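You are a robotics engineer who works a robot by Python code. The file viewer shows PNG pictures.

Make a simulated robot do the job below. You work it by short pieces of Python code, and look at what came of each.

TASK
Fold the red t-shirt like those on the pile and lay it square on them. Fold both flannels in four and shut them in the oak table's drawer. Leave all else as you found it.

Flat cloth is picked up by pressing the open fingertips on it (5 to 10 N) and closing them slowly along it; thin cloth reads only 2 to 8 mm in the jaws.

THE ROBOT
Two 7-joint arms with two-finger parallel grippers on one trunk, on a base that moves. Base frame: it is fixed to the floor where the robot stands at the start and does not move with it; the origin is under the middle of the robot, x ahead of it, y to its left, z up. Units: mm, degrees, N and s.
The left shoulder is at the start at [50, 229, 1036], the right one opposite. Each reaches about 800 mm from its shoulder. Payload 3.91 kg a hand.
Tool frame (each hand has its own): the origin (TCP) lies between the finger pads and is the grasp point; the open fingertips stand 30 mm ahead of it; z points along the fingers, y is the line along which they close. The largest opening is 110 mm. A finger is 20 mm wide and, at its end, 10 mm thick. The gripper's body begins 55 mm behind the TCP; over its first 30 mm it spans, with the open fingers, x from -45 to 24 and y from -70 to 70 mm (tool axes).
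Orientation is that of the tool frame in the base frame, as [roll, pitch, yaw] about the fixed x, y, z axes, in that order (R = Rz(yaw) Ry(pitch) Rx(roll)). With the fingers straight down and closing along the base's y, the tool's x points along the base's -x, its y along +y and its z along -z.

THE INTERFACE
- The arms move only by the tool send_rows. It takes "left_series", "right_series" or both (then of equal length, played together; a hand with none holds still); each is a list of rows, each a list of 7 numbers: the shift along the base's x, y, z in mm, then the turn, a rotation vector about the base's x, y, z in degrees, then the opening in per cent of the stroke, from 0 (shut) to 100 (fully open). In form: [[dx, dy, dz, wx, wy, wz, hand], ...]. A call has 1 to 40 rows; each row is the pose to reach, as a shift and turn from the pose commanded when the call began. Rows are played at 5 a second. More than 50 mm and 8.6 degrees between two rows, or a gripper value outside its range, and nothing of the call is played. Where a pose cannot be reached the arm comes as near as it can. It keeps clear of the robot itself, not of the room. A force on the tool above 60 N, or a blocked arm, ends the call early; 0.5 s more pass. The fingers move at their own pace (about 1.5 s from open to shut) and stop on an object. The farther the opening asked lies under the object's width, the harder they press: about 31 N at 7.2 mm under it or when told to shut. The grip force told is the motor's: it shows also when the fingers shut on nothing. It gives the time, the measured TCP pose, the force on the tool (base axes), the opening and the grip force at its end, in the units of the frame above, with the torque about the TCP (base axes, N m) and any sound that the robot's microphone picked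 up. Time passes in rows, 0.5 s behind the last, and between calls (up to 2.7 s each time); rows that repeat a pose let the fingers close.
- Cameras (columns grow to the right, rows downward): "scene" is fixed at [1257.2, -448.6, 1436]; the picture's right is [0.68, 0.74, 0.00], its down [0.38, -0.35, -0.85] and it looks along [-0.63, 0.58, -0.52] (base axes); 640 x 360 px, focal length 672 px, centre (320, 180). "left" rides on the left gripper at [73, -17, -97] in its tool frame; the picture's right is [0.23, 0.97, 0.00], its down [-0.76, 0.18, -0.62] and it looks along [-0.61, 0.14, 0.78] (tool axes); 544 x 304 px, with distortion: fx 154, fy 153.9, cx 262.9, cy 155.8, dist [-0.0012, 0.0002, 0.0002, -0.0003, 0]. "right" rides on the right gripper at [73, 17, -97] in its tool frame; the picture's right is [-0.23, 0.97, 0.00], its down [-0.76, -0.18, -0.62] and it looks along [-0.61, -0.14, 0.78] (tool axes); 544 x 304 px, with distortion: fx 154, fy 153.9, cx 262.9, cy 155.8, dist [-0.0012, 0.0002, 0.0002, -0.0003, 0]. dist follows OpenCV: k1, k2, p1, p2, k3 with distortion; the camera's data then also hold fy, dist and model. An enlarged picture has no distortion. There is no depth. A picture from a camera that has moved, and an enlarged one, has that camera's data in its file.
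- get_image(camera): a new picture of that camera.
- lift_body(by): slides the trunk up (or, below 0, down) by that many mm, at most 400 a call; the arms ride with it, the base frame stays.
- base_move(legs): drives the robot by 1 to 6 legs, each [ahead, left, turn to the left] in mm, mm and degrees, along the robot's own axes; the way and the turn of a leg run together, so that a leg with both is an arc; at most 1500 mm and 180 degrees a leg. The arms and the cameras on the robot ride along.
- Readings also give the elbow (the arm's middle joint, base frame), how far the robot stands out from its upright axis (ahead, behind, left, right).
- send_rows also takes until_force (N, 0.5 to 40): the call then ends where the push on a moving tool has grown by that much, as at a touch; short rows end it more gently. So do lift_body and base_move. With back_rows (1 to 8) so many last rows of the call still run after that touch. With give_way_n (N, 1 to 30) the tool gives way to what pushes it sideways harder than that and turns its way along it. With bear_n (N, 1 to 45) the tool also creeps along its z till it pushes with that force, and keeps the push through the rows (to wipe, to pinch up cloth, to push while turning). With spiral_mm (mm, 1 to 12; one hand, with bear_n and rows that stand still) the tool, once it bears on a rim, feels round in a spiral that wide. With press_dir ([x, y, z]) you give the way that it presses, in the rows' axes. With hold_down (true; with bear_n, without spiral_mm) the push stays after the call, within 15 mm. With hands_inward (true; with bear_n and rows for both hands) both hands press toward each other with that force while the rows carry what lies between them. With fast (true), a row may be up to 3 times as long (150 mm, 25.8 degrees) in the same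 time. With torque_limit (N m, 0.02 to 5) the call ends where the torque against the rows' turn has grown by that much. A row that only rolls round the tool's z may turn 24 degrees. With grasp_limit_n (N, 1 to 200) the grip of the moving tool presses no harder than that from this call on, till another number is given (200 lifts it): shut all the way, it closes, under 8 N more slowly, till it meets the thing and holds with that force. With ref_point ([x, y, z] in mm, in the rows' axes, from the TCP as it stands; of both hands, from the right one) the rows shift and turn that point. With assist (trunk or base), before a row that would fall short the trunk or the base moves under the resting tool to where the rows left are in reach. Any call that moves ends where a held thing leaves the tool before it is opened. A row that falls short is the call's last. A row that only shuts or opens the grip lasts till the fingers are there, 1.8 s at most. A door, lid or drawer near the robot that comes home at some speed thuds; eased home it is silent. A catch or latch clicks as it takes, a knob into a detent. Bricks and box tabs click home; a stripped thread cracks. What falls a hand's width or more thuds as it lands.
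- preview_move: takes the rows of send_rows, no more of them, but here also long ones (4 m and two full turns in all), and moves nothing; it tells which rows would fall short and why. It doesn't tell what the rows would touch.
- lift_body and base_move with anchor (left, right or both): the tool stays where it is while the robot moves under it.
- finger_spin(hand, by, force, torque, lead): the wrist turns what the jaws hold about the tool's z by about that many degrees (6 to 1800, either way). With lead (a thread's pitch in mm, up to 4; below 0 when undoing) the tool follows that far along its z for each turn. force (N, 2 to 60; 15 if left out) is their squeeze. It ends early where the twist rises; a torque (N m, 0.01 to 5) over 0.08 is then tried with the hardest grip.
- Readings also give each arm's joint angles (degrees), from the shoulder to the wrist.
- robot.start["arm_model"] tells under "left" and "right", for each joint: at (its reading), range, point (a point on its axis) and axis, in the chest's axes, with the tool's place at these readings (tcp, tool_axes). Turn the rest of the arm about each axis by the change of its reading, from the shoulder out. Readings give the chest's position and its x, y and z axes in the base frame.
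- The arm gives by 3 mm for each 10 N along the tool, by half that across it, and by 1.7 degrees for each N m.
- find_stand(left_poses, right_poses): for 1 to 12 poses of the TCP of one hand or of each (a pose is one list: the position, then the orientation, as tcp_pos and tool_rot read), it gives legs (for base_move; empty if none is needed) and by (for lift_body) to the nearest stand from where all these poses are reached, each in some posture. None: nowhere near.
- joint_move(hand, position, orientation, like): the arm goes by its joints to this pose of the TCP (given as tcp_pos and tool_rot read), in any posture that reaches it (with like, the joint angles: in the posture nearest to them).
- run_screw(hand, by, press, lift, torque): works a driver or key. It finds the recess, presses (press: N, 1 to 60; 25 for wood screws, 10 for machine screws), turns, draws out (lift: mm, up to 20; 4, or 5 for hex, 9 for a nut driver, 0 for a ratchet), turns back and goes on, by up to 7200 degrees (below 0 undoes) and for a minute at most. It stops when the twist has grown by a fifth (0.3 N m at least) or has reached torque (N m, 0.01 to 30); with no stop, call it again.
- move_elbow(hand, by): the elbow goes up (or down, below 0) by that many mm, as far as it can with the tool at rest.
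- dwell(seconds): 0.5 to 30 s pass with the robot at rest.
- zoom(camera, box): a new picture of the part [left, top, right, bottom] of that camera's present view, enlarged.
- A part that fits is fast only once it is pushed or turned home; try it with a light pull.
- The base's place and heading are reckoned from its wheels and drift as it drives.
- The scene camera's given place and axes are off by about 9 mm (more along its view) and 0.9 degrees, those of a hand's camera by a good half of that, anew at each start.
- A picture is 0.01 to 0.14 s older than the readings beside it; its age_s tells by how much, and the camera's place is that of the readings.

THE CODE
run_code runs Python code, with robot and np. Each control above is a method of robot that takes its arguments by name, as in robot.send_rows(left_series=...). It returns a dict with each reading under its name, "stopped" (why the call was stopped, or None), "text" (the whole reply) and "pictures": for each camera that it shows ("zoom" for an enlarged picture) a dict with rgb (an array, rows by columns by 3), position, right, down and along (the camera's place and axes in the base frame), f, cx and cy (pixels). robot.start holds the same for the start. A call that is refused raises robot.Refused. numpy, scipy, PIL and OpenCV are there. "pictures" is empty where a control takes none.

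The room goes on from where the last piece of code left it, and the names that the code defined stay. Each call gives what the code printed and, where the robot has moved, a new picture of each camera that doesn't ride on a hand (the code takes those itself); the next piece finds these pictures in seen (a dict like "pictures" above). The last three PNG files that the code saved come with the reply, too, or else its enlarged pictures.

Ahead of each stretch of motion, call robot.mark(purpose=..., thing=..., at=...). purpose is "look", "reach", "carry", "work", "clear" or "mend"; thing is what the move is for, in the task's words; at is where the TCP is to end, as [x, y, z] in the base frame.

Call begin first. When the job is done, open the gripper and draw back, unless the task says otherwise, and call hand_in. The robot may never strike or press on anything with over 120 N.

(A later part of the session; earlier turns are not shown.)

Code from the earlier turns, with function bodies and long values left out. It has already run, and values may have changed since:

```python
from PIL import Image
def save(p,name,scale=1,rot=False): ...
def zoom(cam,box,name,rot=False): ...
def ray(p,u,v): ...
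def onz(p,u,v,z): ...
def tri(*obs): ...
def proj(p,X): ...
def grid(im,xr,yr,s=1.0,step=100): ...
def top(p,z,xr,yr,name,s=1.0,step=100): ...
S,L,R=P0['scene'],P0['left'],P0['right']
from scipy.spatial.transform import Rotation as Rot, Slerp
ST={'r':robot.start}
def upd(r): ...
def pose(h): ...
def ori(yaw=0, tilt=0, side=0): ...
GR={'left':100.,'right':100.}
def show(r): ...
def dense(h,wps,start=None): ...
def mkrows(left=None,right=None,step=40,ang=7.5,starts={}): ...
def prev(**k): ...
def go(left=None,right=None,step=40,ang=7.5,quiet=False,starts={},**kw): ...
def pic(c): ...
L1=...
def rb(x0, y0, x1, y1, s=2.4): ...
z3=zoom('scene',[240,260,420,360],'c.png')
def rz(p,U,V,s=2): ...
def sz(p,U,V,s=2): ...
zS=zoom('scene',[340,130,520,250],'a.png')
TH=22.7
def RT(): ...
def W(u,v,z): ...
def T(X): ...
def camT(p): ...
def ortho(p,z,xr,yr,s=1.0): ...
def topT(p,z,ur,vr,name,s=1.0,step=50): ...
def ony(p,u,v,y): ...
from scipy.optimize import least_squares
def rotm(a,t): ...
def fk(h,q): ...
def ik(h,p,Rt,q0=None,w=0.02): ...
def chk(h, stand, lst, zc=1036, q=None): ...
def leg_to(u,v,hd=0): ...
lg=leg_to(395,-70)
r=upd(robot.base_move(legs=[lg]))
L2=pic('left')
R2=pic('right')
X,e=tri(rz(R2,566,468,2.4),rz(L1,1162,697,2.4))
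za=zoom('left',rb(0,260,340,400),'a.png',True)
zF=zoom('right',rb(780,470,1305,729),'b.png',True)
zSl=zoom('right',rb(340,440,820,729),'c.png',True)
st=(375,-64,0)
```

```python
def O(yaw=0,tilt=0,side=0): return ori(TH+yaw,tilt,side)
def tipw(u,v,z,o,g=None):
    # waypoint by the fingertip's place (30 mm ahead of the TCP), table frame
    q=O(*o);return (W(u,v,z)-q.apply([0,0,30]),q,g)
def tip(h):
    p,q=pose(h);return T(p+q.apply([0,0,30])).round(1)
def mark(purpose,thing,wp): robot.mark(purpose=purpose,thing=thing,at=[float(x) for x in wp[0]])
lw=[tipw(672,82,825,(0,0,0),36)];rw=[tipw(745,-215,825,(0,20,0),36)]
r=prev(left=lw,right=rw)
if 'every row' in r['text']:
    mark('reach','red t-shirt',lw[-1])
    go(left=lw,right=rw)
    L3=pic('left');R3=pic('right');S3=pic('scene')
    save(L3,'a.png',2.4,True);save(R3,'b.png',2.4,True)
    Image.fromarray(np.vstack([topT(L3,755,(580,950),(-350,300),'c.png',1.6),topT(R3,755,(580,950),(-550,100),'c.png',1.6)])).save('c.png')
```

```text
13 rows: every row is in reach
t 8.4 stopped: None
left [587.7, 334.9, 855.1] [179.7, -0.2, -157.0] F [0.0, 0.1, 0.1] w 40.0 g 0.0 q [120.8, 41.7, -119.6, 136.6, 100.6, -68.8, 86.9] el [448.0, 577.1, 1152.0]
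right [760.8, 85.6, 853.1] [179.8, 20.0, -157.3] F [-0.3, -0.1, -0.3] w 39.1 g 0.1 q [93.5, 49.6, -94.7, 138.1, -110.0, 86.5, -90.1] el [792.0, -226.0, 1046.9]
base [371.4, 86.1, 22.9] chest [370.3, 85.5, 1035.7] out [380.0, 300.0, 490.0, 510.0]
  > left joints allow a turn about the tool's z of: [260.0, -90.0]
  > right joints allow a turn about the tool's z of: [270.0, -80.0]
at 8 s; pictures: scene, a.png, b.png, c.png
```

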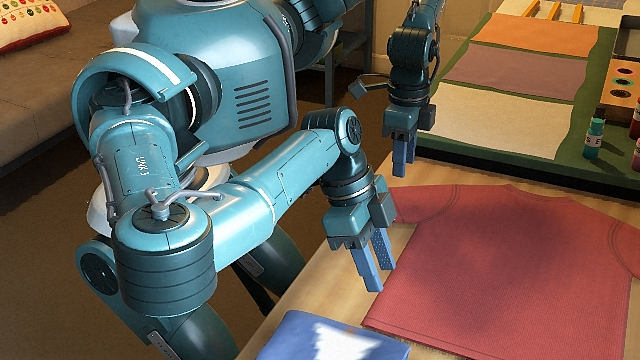

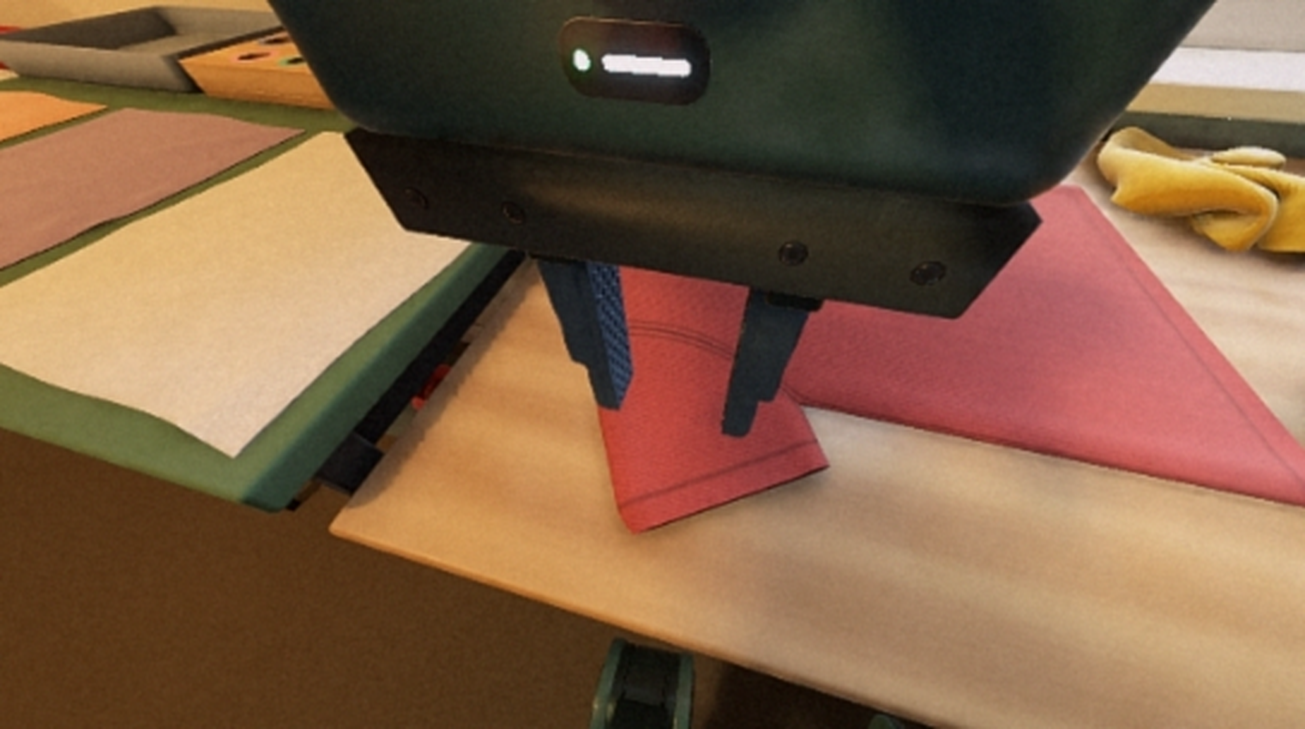

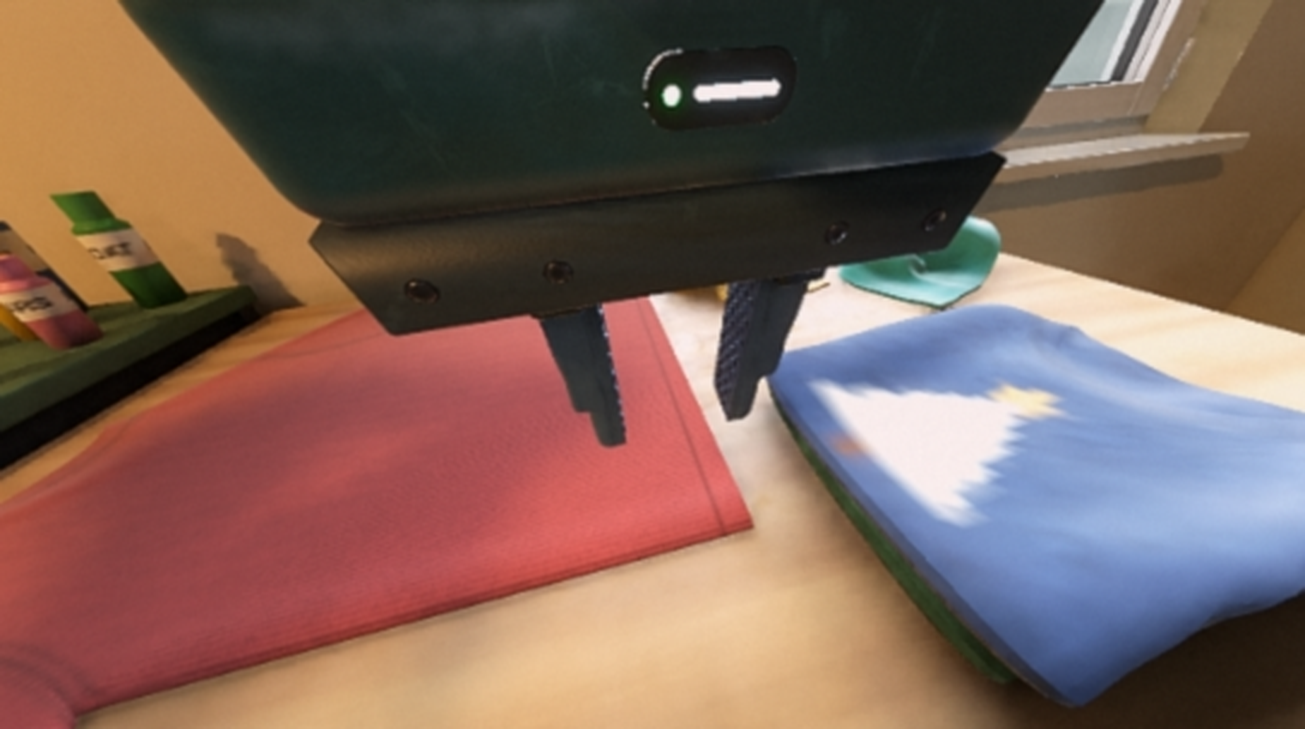

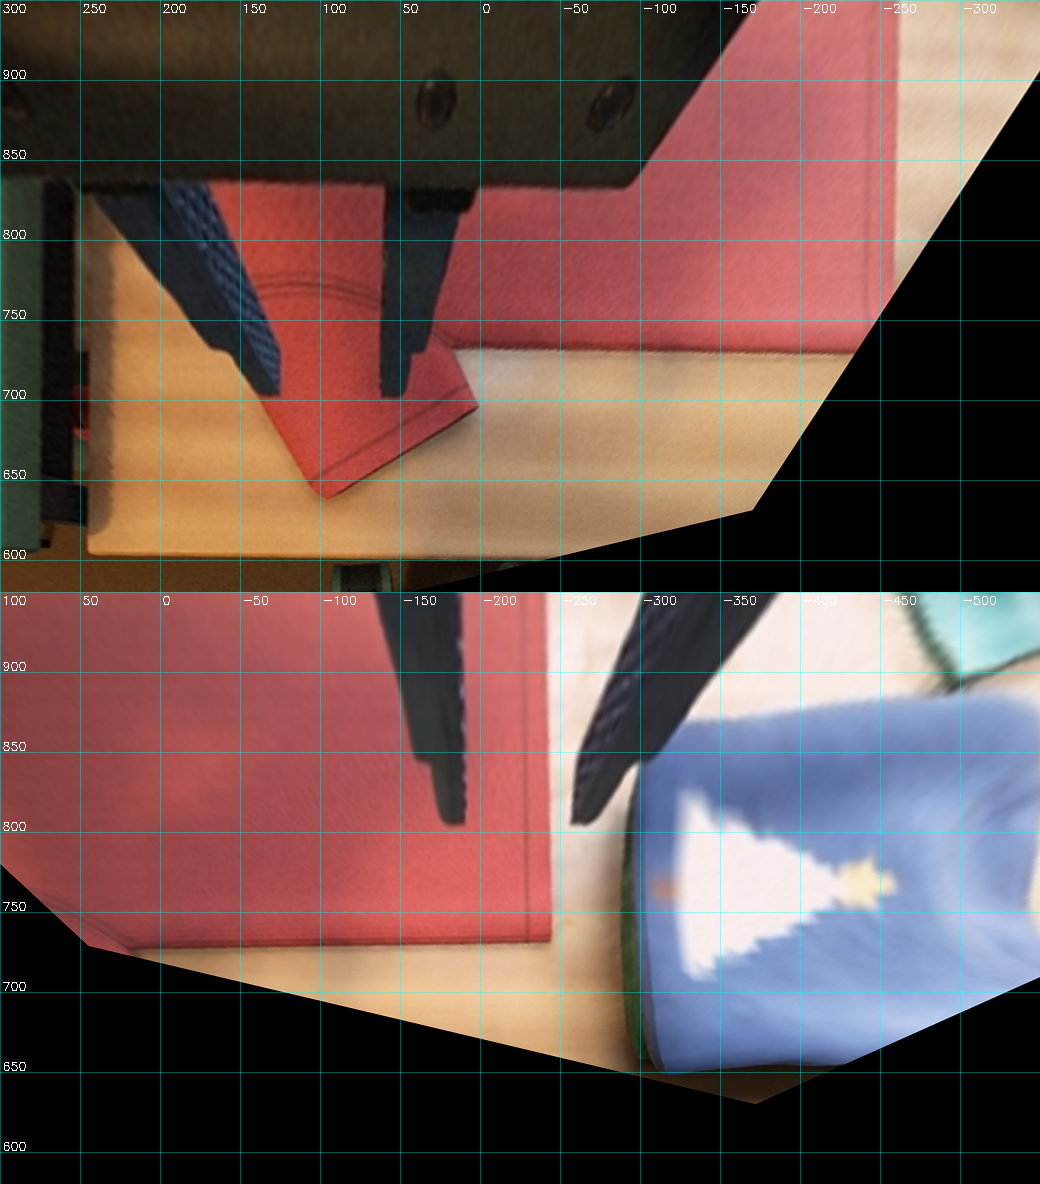

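```python
lw=[tipw(666,85,770,(0,0,0),36)];rw=[tipw(750,-212,773,(0,20,0),36)]
go(left=lw,right=rw,step=30)
def still(h,gs): 
    GR[h]=gs[-1];return [[0,0,0,0,0,0,float(g)] for g in gs]
r=upd(robot.send_rows(left_series=still('left',[36]*6),right_series=still('right',[36]*6),bear_n=7,press_dir=[0,0,-1]));show(r)
print(tip('left'),tip('right'))
def both(name='a.png',s=1.6):
    a=pic('left');b=pic('right')
    im=np.vstack([a['rgb'][::-1,::-1],b['rgb'][::-1,::-1]]);Image.fromarray(im).resize((int(544*s),int(608*s)),Image.LANCZOS).save(name);return a,b
def fz(name='a.png'):
    a=robot.zoom(camera='left',box=[160,70,370,188])['pictures']['zoom'];b=robot.zoom(camera='right',box=[160,70,370,188])['pictures']['zoom']
    im=np.vstack([a['rgb'][::-1,::-1],b['rgb'][::-1,::-1]]);Image.fromarray(im).resize((int(im.shape[1]*1.6),int(im.shape[0]*1.6)),Image.LANCZOS).save(name);return a,b
fz();
```

```text
t 9.3 stopped: None
left [581.7, 335.6, 800.1] [-179.9, 0.0, -157.5] F [-0.3, 0.1, -0.1] w 40.0 g 0.1 q [113.0, 40.5, -125.0, 137.3, 87.8, -64.1, 91.4] el [465.9, 580.0, 1120.9]
right [764.9, 89.4, 801.2] [179.9, 20.0, -157.2] F [-0.2, -0.2, -0.3] w 39.1 g 0.1 q [86.6, 48.3, -99.8, 135.7, -120.6, 82.8, -89.1] el [794.2, -220.1, 1018.9]
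base [371.4, 86.1, 22.9] chest [370.4, 85.4, 1035.7] out [390.0, 300.0, 490.0, 510.0]
  > left joints allow a turn about the tool's z of: [260.0, -80.0]
  > right joints allow a turn about the tool's z of: [280.0, -100.0]
t 10.7 stopped: None
left [582.1, 335.1, 795.2] [-179.7, 0.3, -157.5] F [-0.8, 1.1, 6.2] w 39.7 g 0.1 q [112.1, 40.4, -125.4, 137.2, 86.4, -63.6, 91.9] el [468.0, 580.1, 1118.0]
right [764.5, 89.7, 791.3] [-179.7, 20.2, -157.1] F [-0.6, -2.2, 10.1] w 39.1 g 0.1 q [85.3, 47.8, -100.8, 135.2, -122.8, 82.5, -88.6] el [794.9, -218.1, 1013.9]
base [371.4, 86.0, 22.9] chest [369.9, 85.1, 1035.8] out [380.0, 300.0, 490.0, 510.0]
  > left joints allow a turn about the tool's z of: [260.0, -80.0]
  > right joints allow a turn about the tool's z of: [290.0, -100.0]
[666.5  84.3 765.2] [ 750.3 -212.4  763.1]
at 11 s; pictures: scene, a.png
```

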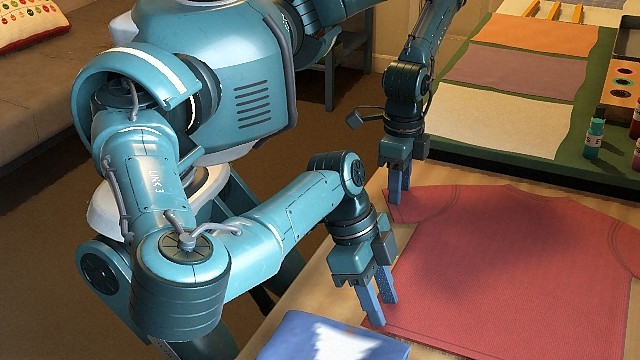

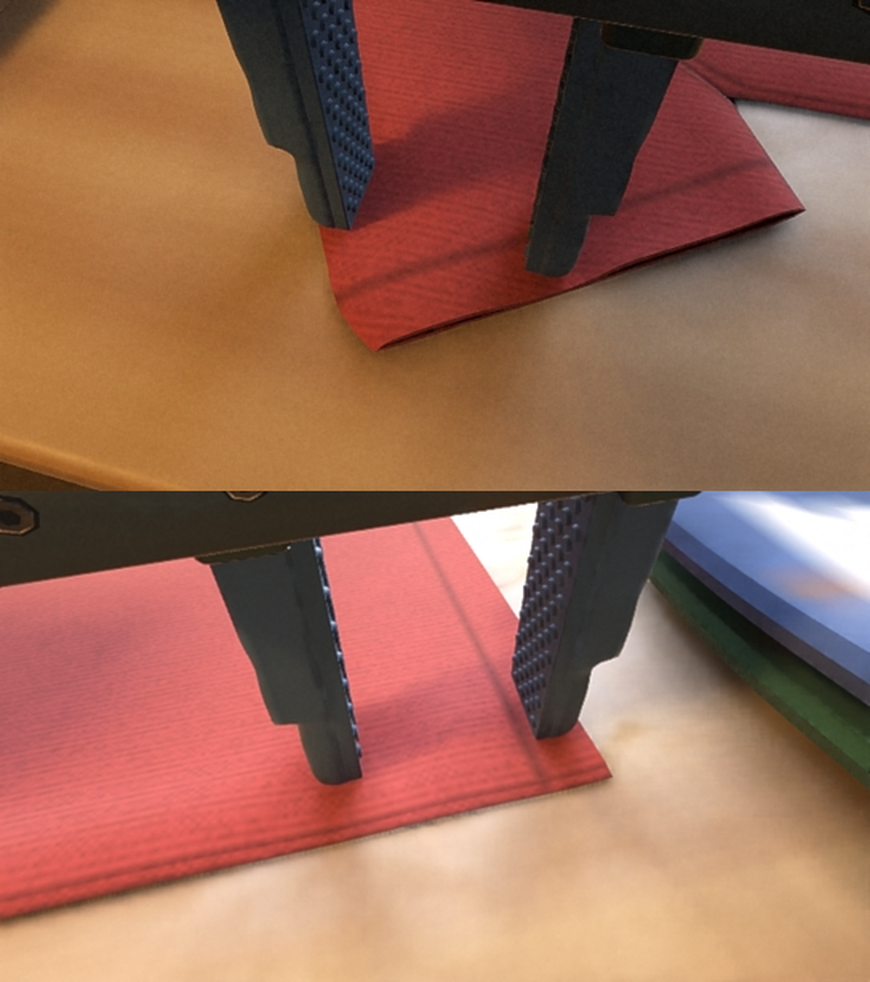

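```python
gs=[31,26,21,16,11,6,0,0,0]
r=upd(robot.send_rows(left_series=still('left',gs),right_series=still('right',gs),bear_n=7,press_dir=[0,0,-1]));show(r)
print(tip('left'),tip('right'))
fz();
```

```text
t 14.1 stopped: None
left [582.4, 334.5, 795.2] [-179.5, 0.4, -157.6] F [0.8, -0.9, 6.7] w 3.2 g 31.1 q [112.0, 40.5, -125.2, 137.3, 86.2, -63.5, 91.9] el [466.9, 580.9, 1116.9]
right [764.0, 90.7, 791.3] [179.9, 20.5, -157.3] F [-0.6, 0.8, 8.9] w 3.5 g 27.9 q [85.2, 47.8, -100.7, 135.4, -123.2, 82.5, -88.2] el [795.0, -218.1, 1013.1]
base [371.4, 86.1, 22.9] chest [370.0, 85.2, 1035.6] out [380.0, 300.0, 490.0, 510.0]
  > left joints allow a turn about the tool's z of: [260.0, -80.0]
  > right joints allow a turn about the tool's z of: [290.0, -100.0]
[666.6  83.6 765.2] [ 750.3 -211.1  763.2]
at 14 s; pictures: scene, a.png
```

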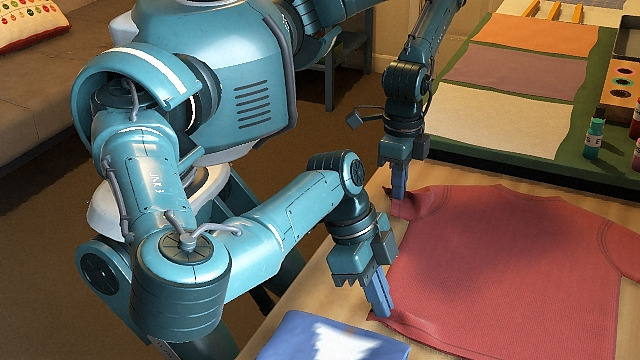

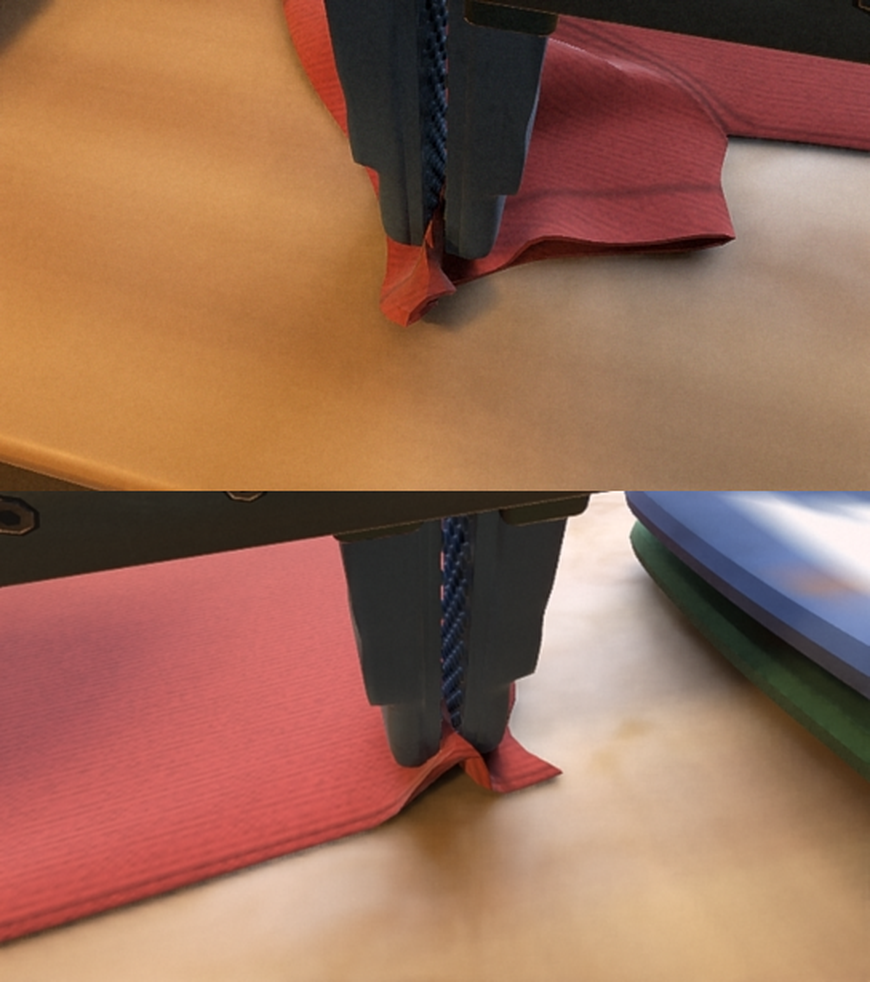

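```python
ZT=760
def fromtop(p,u,v,z0,z1):
    o=T(p['position']);X=np.array([u,v,z0],float);return o+(X-o)*(z1-o[2])/(z0-o[2])
pts=[(T(onz(*rz(L3,638,533,2.4),763)),sz(zS,350,356)),(T(onz(*rz(L3,829,467,2.4),764)),sz(zS,427,554)),(T(onz(*rz(L3,800,405,2.4),763)),sz(zS,565,562)),
(T(onz(*rz(L3,331,530,2.4),760)),sz(zS,405,129)),(T(onz(*rz(R3,753,527,2.4),760)),sz(z3,857,469)),
(fromtop(zSl,1061,19,755,761),(S,631,276.5)),(fromtop(zSl,946,205,755,761),(S,570,197))]
print(T(onz(*rz(R3,75,722,2.4),760)),T(onz(*rz(L3,1078,187,2.4),763)),fromtop(zSl,1063,-241,755,761))
def corr(p,x):
    q=dict(p);Rr=Rot.from_rotvec(np.radians(x[:3]));q['position']=np.array(p['position'])+x[3:6]
    for k in('right','down','along'): q[k]=Rr.apply(np.array(p[k],float))
    return q
def res(x):
    e=[]
    for X,(p,u,v) in pts:
        e+=list((proj(corr(p,x),W(*X))[0]-[u,v])/p['f']*1100/3)
    return np.r_[e,x[:3]/1.0,x[3:]/12]
s=least_squares(res,np.zeros(6));XS=s.x;print(XS.round(2))
for X,(p,u,v) in pts: print(X.round(0),(T(onz(corr(p,XS),u,v,X[2]))-X).round(1))
def spic(): return corr(pic('scene'),XS)
S4=spic();topT(S4,764,(580,1150),(-400,300),'a.png',1.6);
```

```text
[721.73072107  11.57335542 760.        ] [1053.73199061 -248.88373357  763.        ] [1059.25956461 -240.38101141  761.        ]
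[ -0.89   0.48   0.24 -16.84  12.62 -18.91]
[637.  93. 763.] [-2.7  0.7  0. ]
[691.   4. 764.] [-0.1 -0.7  0. ]
[727.  20. 763.] [ 0.3 -3.3  0. ]
[605. 239. 760.] [-4.1 -1.6  0. ]
[ 729. -242.  760.] [-0.7  1.5  0. ]
[1057.   16.  761.] [ 1.9 -0.5  0. ]
[944. 200. 761.] [3.8 4.4 0. ]
at 16 s; pictures: a.png
```

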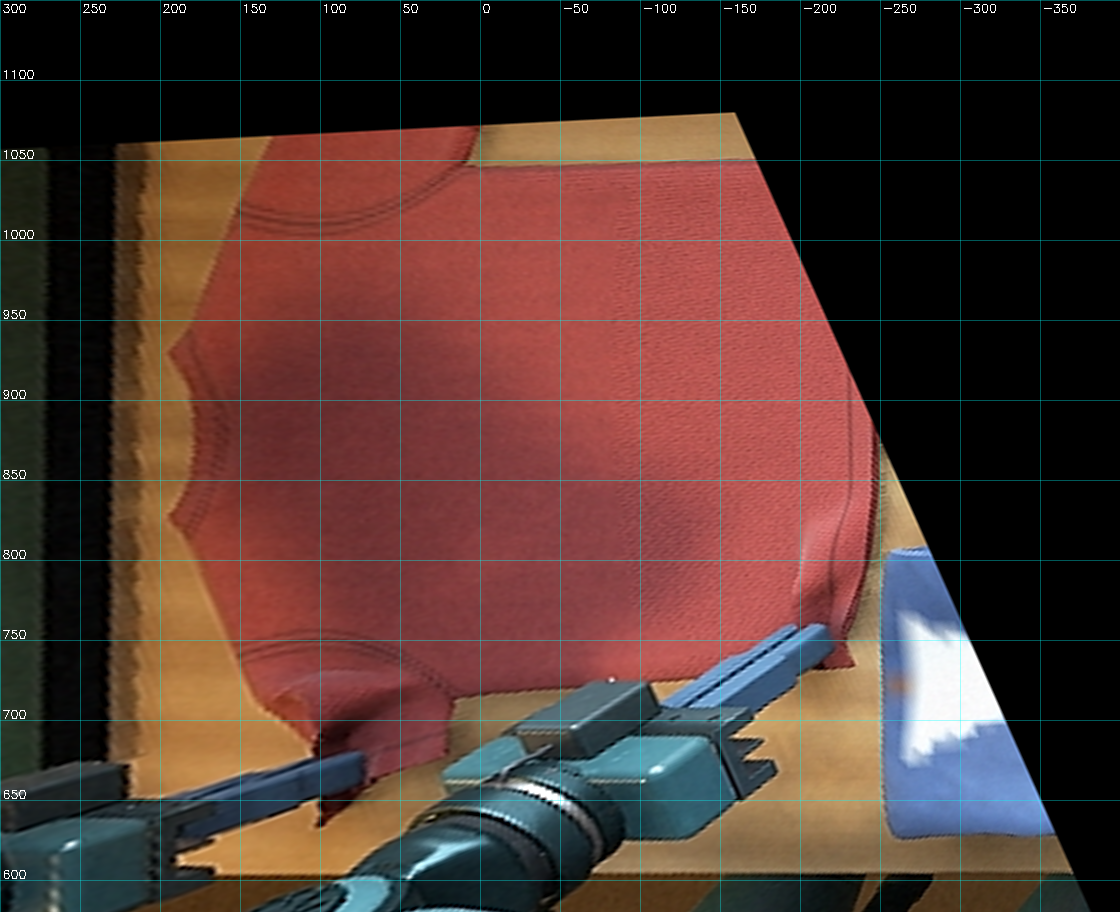

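```python
lw=[tipw(675,84,805,(0,-3,0)),tipw(715,84,850,(0,-8,0)),tipw(775,84,868,(0,-14,0)),tipw(835,84,850,(0,-20,0)),tipw(875,84,815,(0,-24,0))]
rw=[tipw(752,-211,782,(0,12,0)),tipw(763,-211,800,(0,0,0)),tipw(790,-211,813,(0,-14,0)),tipw(818,-211,810,(0,-27,0)),tipw(838,-211,798,(0,-35,0))]
r=prev(left=lw,right=rw,step=25,ang=6)
if 'every row' in r['text']:
    mark('work','red t-shirt',lw[-1])
    go(left=lw,right=rw,step=25,ang=6)
    a,b=both('b.png');S5=spic();topT(S5,764,(580,1150),(-400,300),'a.png',1.6);
    save(robot.zoom(camera='scene',box=[340,160,640,330])['pictures']['zoom'],'c.png',2)
```

```text
14 rows: every row is in reach
t 19.5 stopped: None
left [785.2, 420.3, 839.9] [-179.9, -24.1, -157.2] F [0.0, -1.6, -0.4] w 3.2 g 31.3 q [99.9, 18.4, -115.2, 60.6, 124.0, -95.3, 36.3] el [569.1, 506.1, 1079.1]
right [871.0, 134.3, 819.1] [-179.8, -35.5, -157.4] F [-1.4, 1.6, 0.4] w 3.2 g 27.8 q [87.5, 20.9, -98.4, 59.7, -64.7, 108.5, -138.9] el [815.0, -74.1, 1020.9]
base [371.4, 86.1, 22.9] chest [370.5, 85.4, 1036.2] out [650.0, 300.0, 380.0, 390.0]
  > left joints allow a turn about the tool's z of: [210.0, -140.0]
  > right joints allow a turn about the tool's z of: [320.0, -30.0]
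at 21 s; pictures: scene, b.png, a.png, c.png
```

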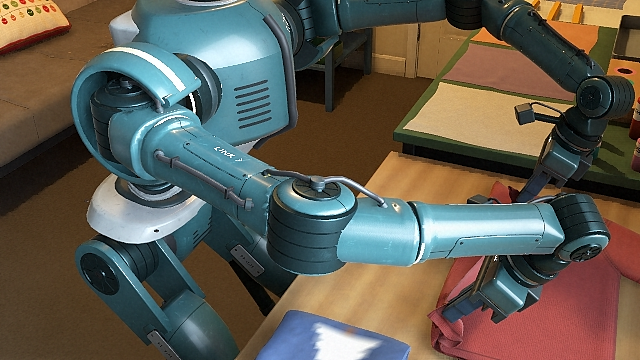

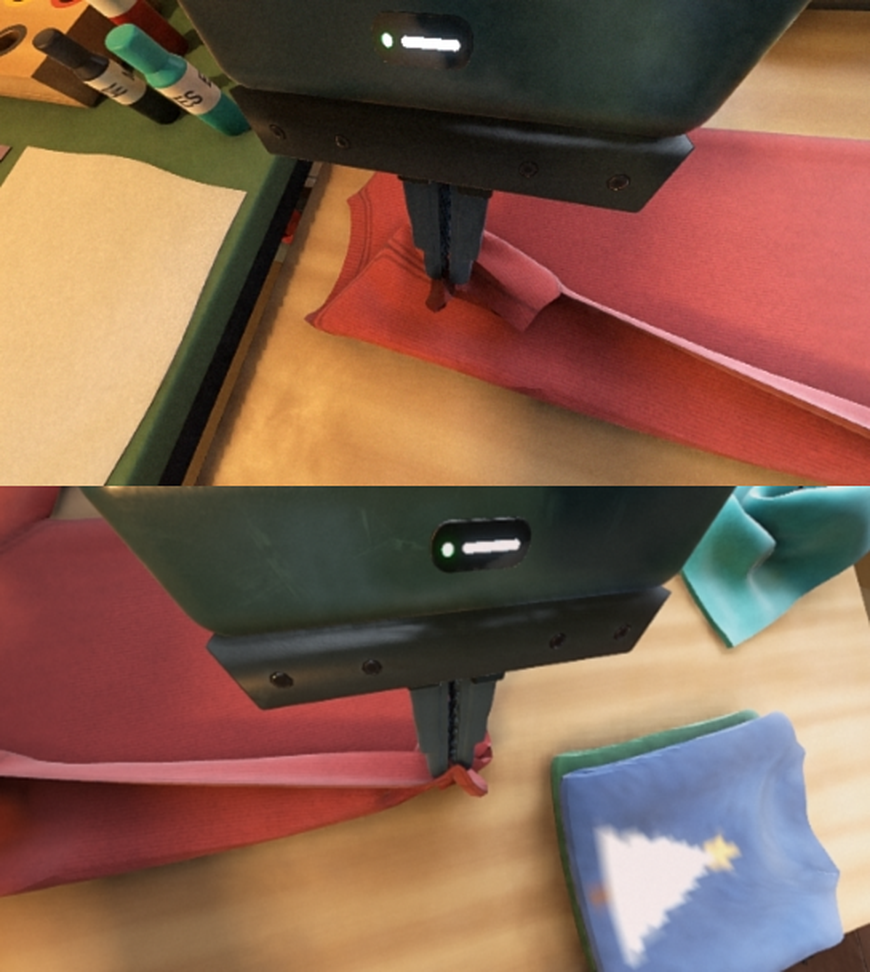

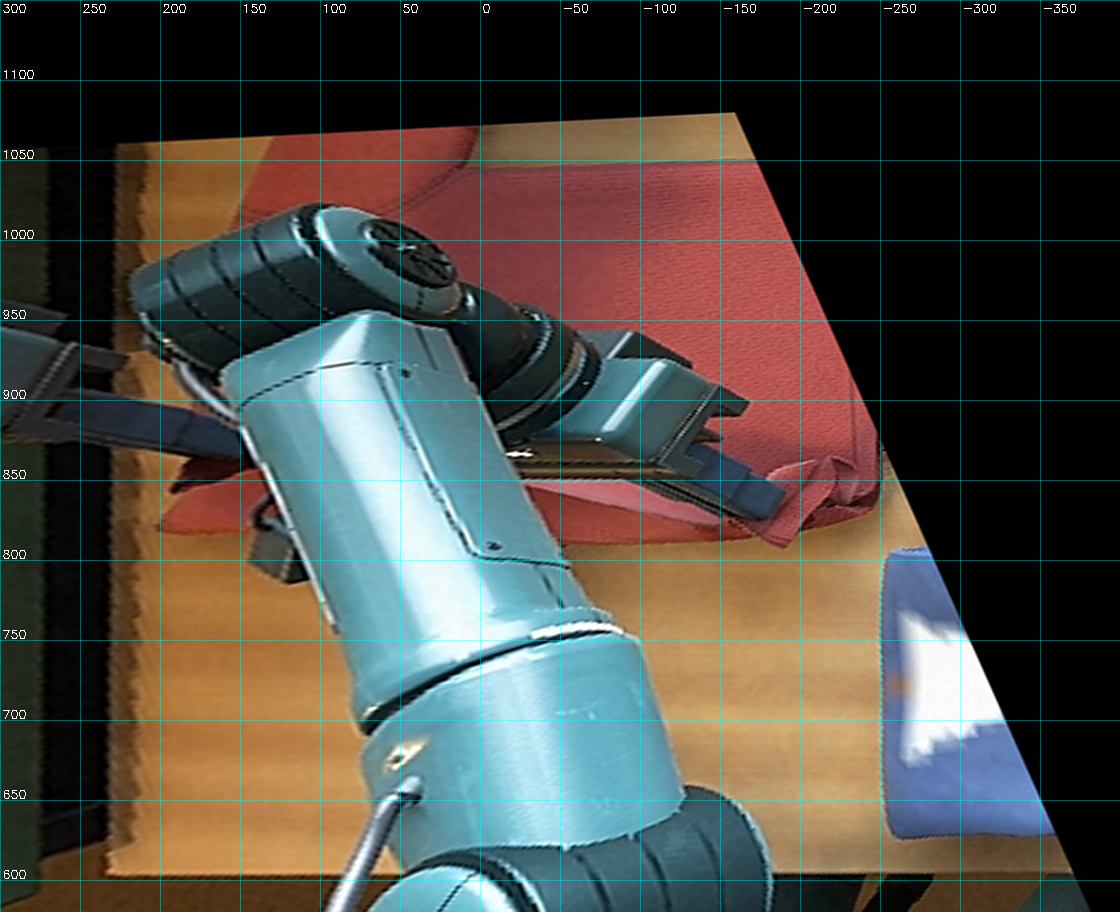

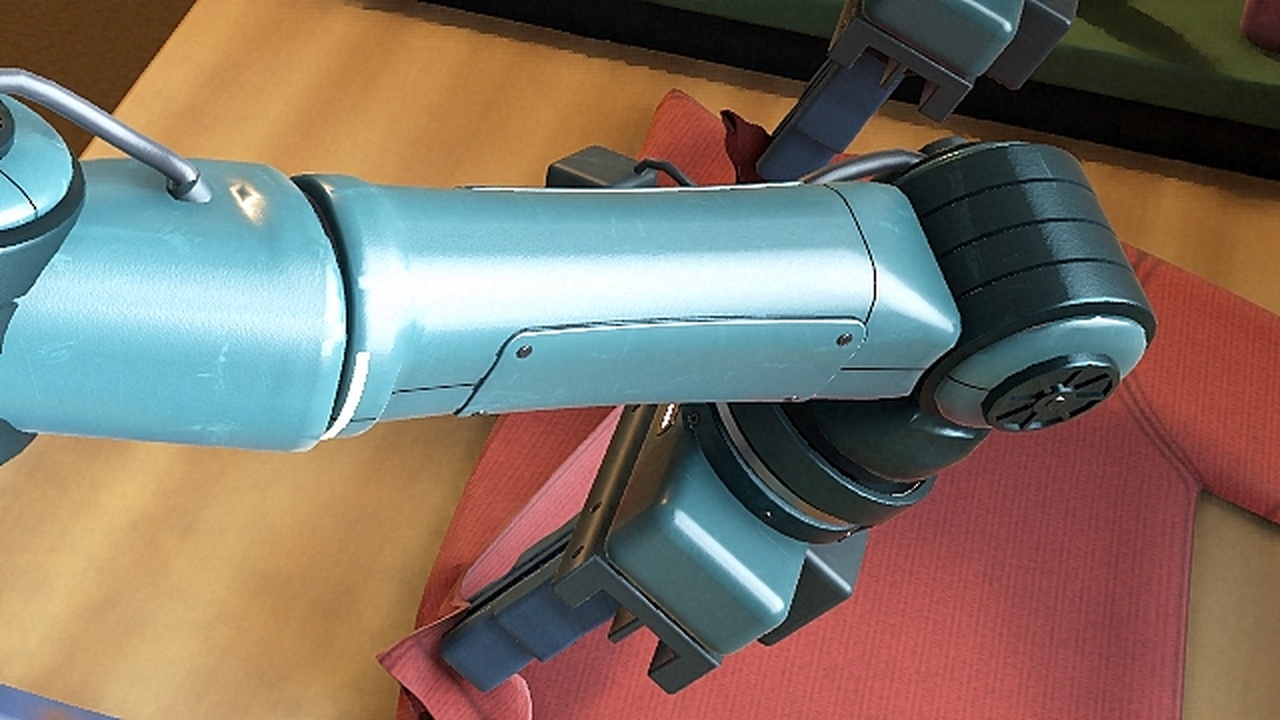

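```python
za=robot.zoom(camera='left',box=[60,0,400,190])['pictures']['zoom'];save(za,'a.png',2.2,True)
zb=robot.zoom(camera='right',box=[200,20,544,210])['pictures']['zoom'];save(zb,'b.png',2.2,True)
Image.fromarray(np.vstack([topT(a,768,(720,1080),(-350,300),'c.png',1.6),topT(b,768,(620,980),(-550,100),'c.png',1.6)])).save('c.png')
```

```text
at 24 s; pictures: a.png, b.png, c.png
```

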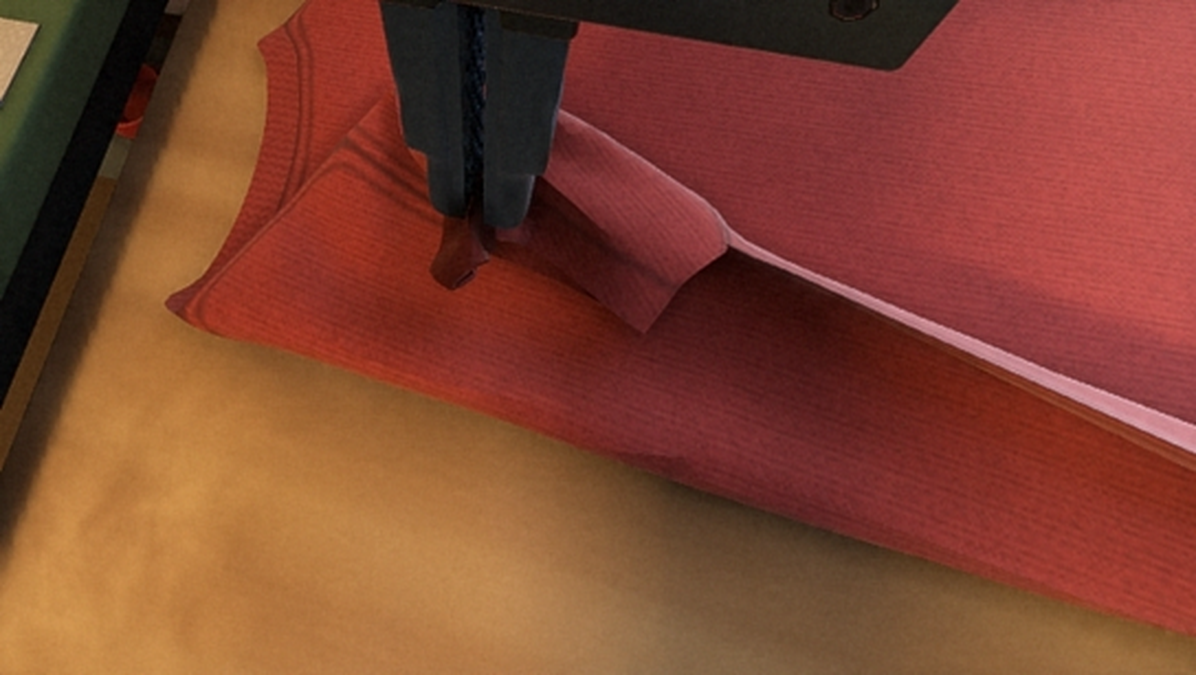

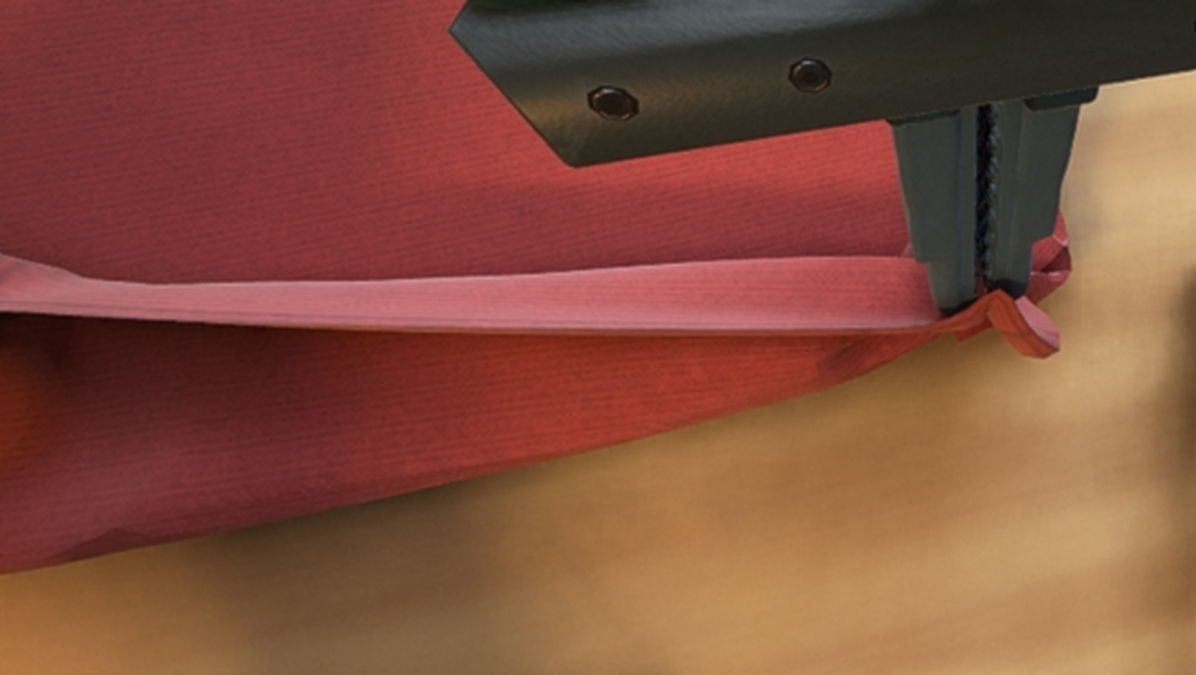

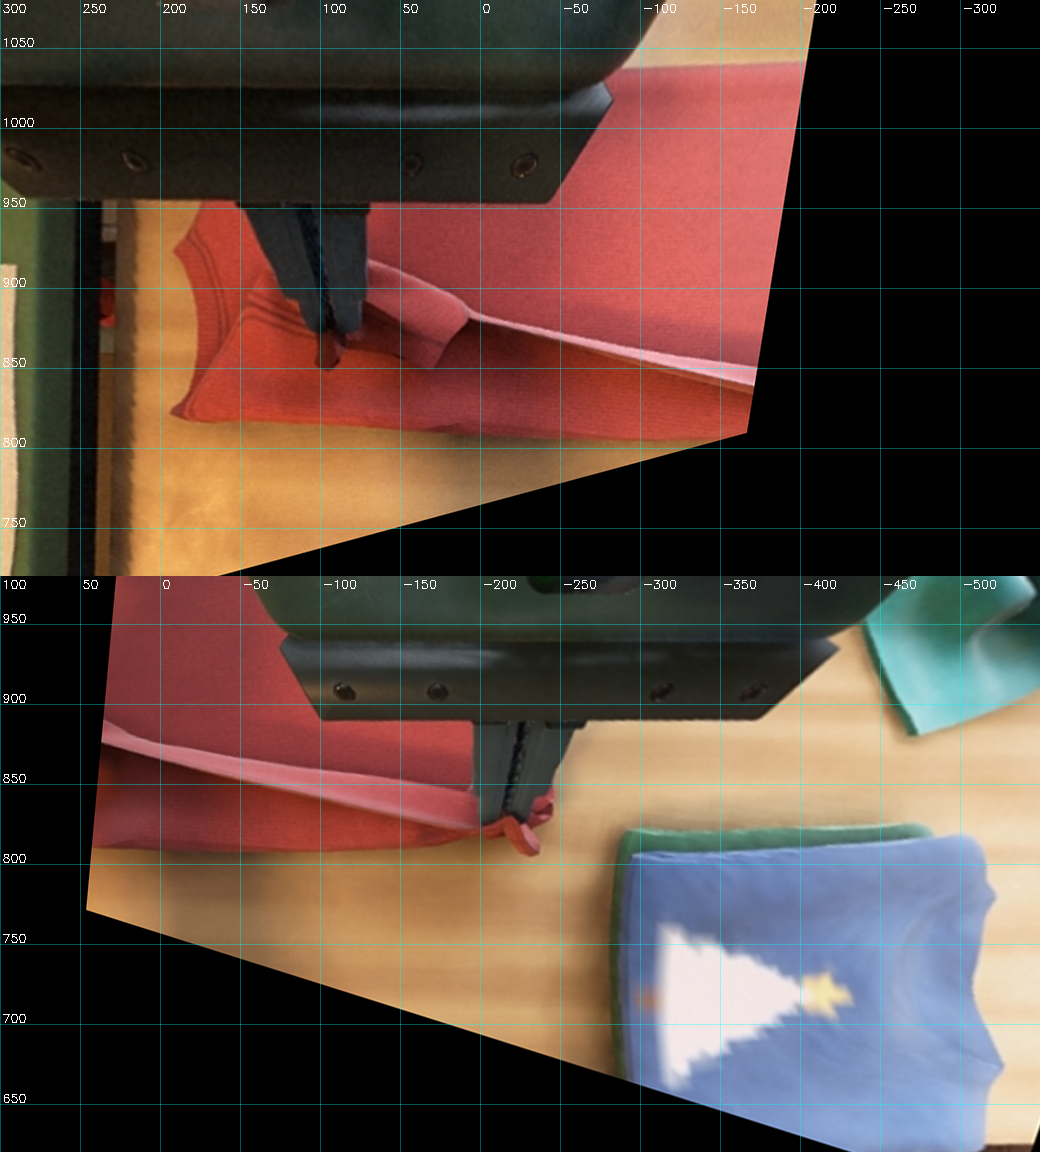

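```python
for pl in(-48,-44,-40,-36):
    lw=[tipw(835,84,850,(0,-32,0)),tipw(795,84,862,(0,pl,0))]
    rw=[tipw(818,-213,808,(0,-42,0)),tipw(795,-215,808,(0,-50,0))]
    r=prev(left=lw,right=rw,step=25,ang=6)
    if 'every row' in r['text']: break
print(pl)
def look2(ul=(720,1080),ur=(620,980),z=768):
    a,b=both('b.png')
    Image.fromarray(np.vstack([topT(a,z,ul,(-350,300),'c.png',1.6),topT(b,z,ur,(-550,100),'c.png',1.6)])).save('c.png');return a,b
if 'every row' in r['text']:
    mark('mend','red t-shirt',lw[-1])
    go(left=lw,right=rw,step=25,ang=6)
    save(robot.zoom(camera='scene',box=[340,160,640,360])['pictures']['zoom'],'a.png',2)
    a,b=look2((670,1030))
```

```text
6 rows: every row is in reach
-48
t 28.6 stopped: None
left [722.2, 394.1, 882.9] [-179.9, -48.1, -157.8] F [0.5, -1.7, -0.6] w 3.2 g 31.4 q [99.1, 19.2, -113.8, 62.2, 138.1, -114.0, 41.0] el [566.0, 510.1, 1075.8]
right [836.9, 117.6, 827.3] [179.9, -49.9, -156.8] F [-0.1, 1.8, -0.5] w 3.5 g 27.4 q [90.4, 19.7, -109.8, 59.6, -48.4, 113.0, -140.0] el [814.9, -69.0, 1033.2]
base [371.4, 86.1, 22.9] chest [370.7, 85.4, 1037.0] out [640.0, 300.0, 380.0, 390.0]
  > left joints allow a turn about the tool's z of: [210.0, -140.0]
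  > right joints allow a turn about the tool's z of: [320.0, -30.0]
at 29 s; pictures: scene, a.png, b.png, c.png
```

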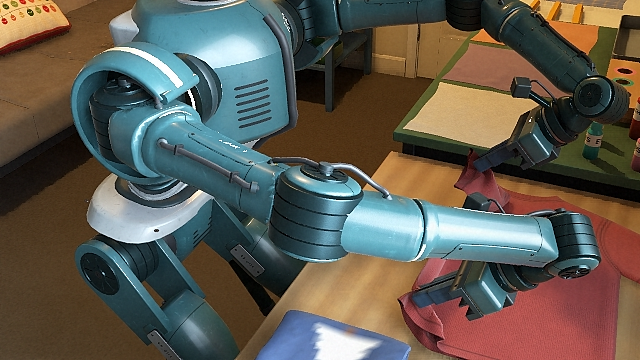

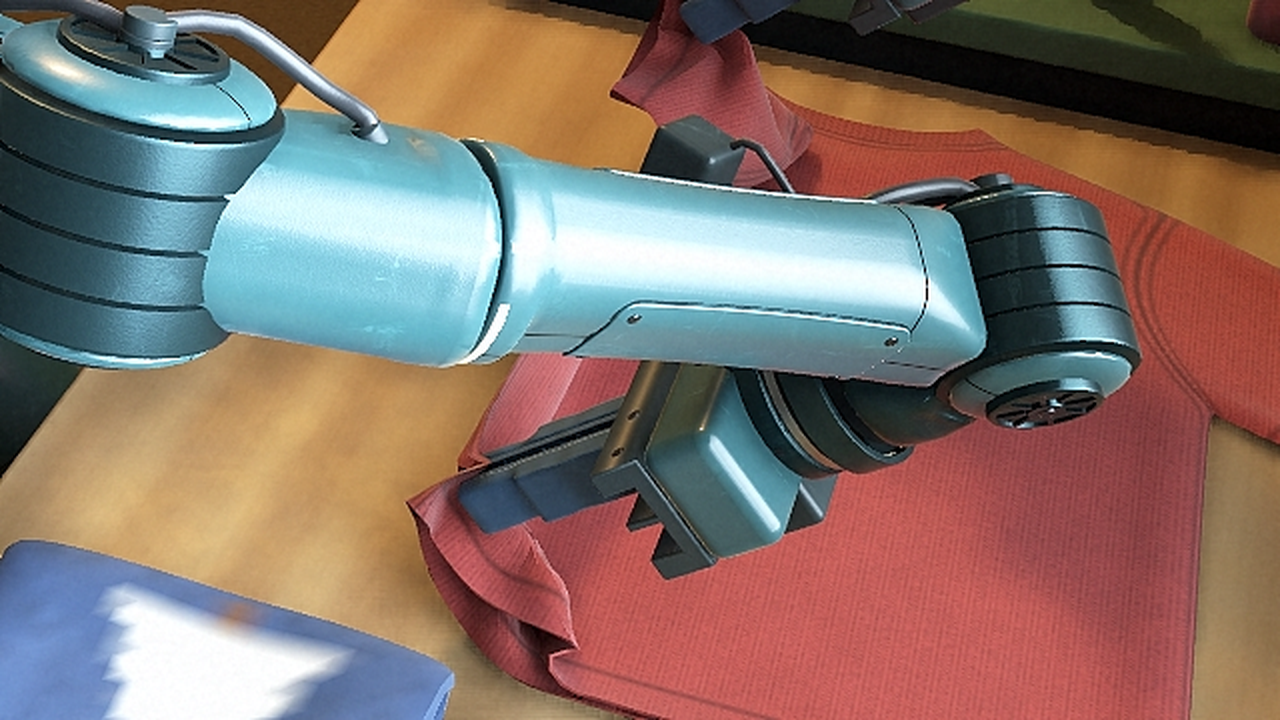

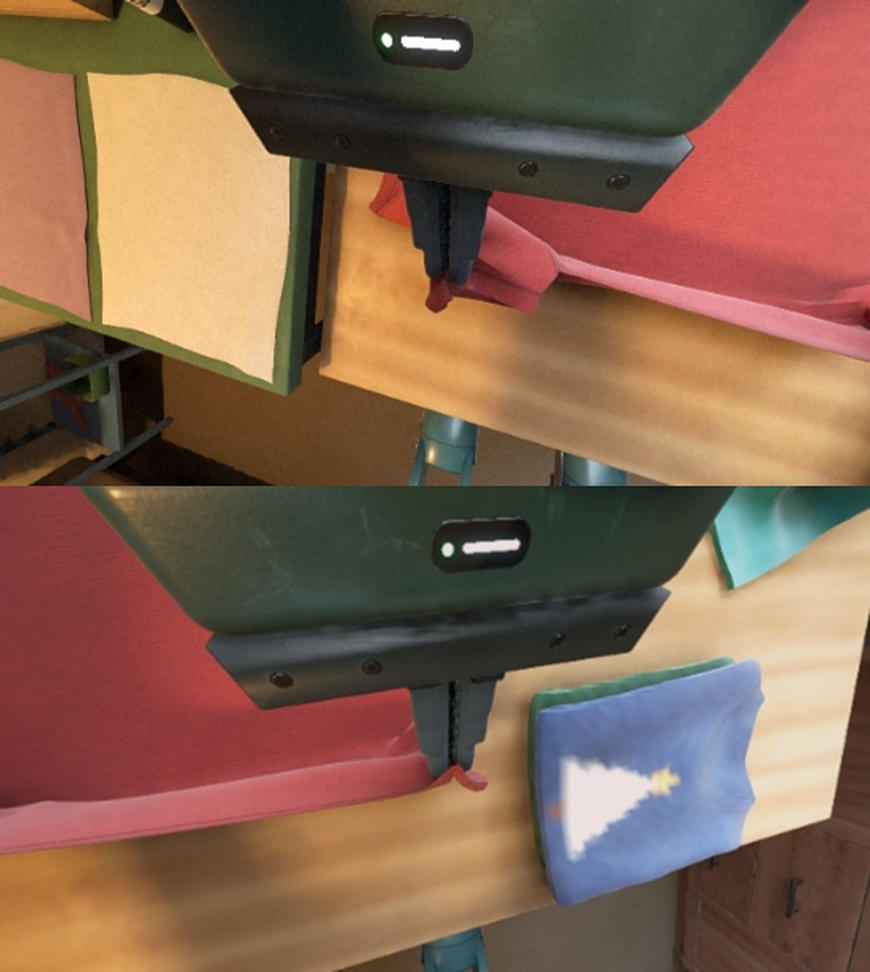

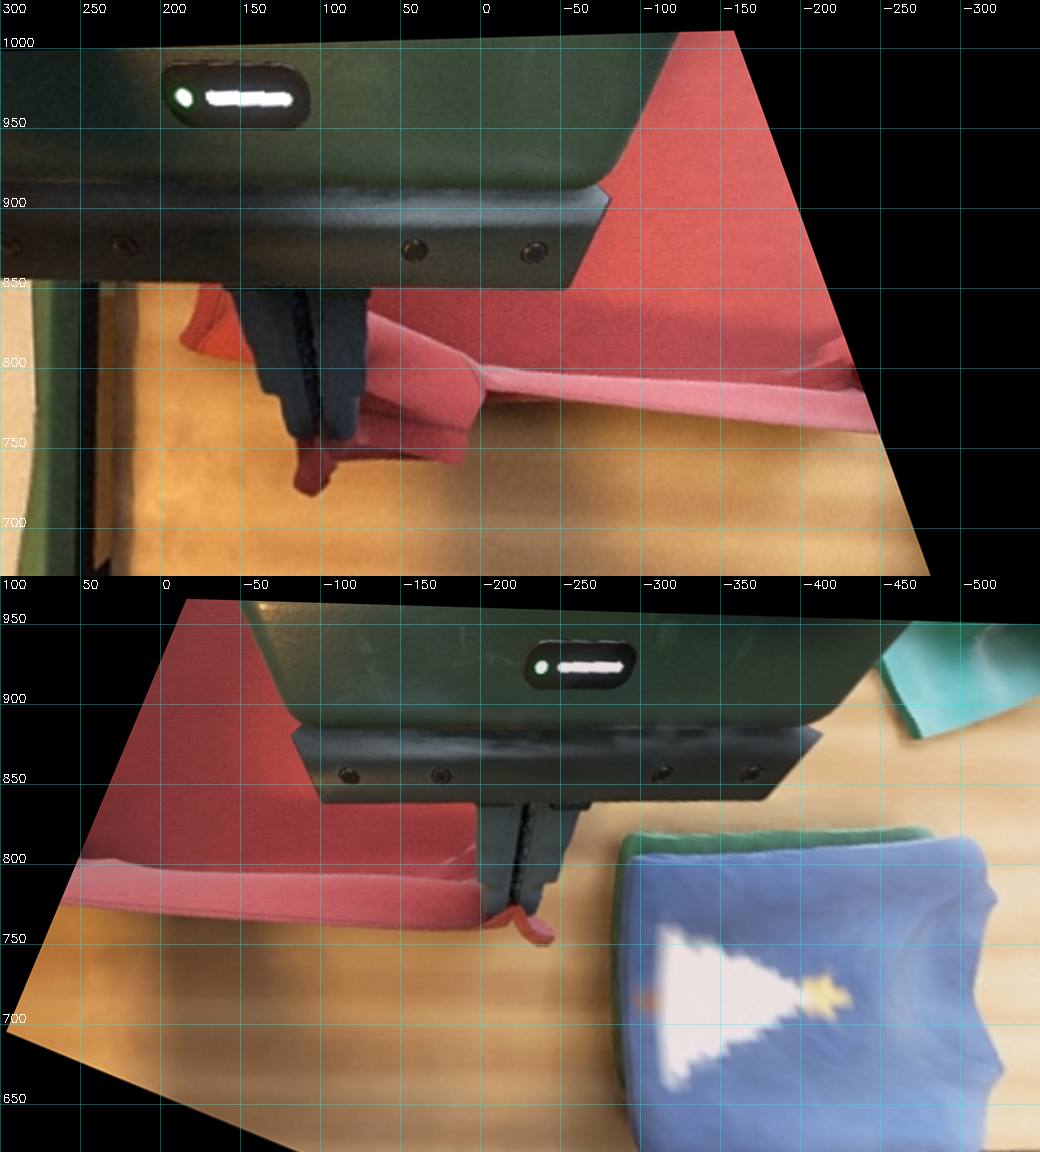

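```python
for pl in(-48,-45,-42,-39,-36):
    lw=[tipw(815,84,825,(0,-47,0)),tipw(832,84,797,(0,pl,0)),tipw(852,84,787,(0,pl,0))]
    rw=[tipw(808,-215,798,(0,-50,0)),tipw(818,-215,787,(0,-50,0)),tipw(828,-215,782,(0,-48,0))]
    r=prev(left=lw,right=rw,step=20,ang=6)
    if 'every row' in r['text']: break
print(pl)
if 'every row' in r['text']:
    mark('work','red t-shirt',lw[-1])
    go(left=lw,right=rw,step=20,ang=6)
    save(robot.zoom(camera='scene',box=[340,160,640,360])['pictures']['zoom'],'a.png',2)
    a,b=look2((670,1030))
```

```text
7 rows: every row is in reach
-48
t 34.2 stopped: None
left [771.8, 413.2, 807.0] [179.4, -47.7, -156.6] F [0.2, -2.3, 0.1] w 3.2 g 30.8 q [91.3, -1.1, -147.0, 26.8, 157.3, -115.0, 16.9] el [618.9, 422.1, 1027.0]
right [867.5, 129.2, 802.2] [179.9, -48.0, -157.4] F [0.1, 0.5, 0.0] w 3.5 g 28.3 q [87.5, 12.8, -112.8, 44.2, -50.4, 114.1, -148.7] el [807.0, -32.9, 1015.8]
base [371.4, 86.1, 22.9] chest [370.7, 85.4, 1036.9] out [690.0, 300.0, 300.0, 350.0]
  > left joints allow a turn about the tool's z of: [0.0, 0.0]
  > right joints allow a turn about the tool's z of: [330.0, -20.0]
at 35 s; pictures: scene, a.png, b.png, c.png
```

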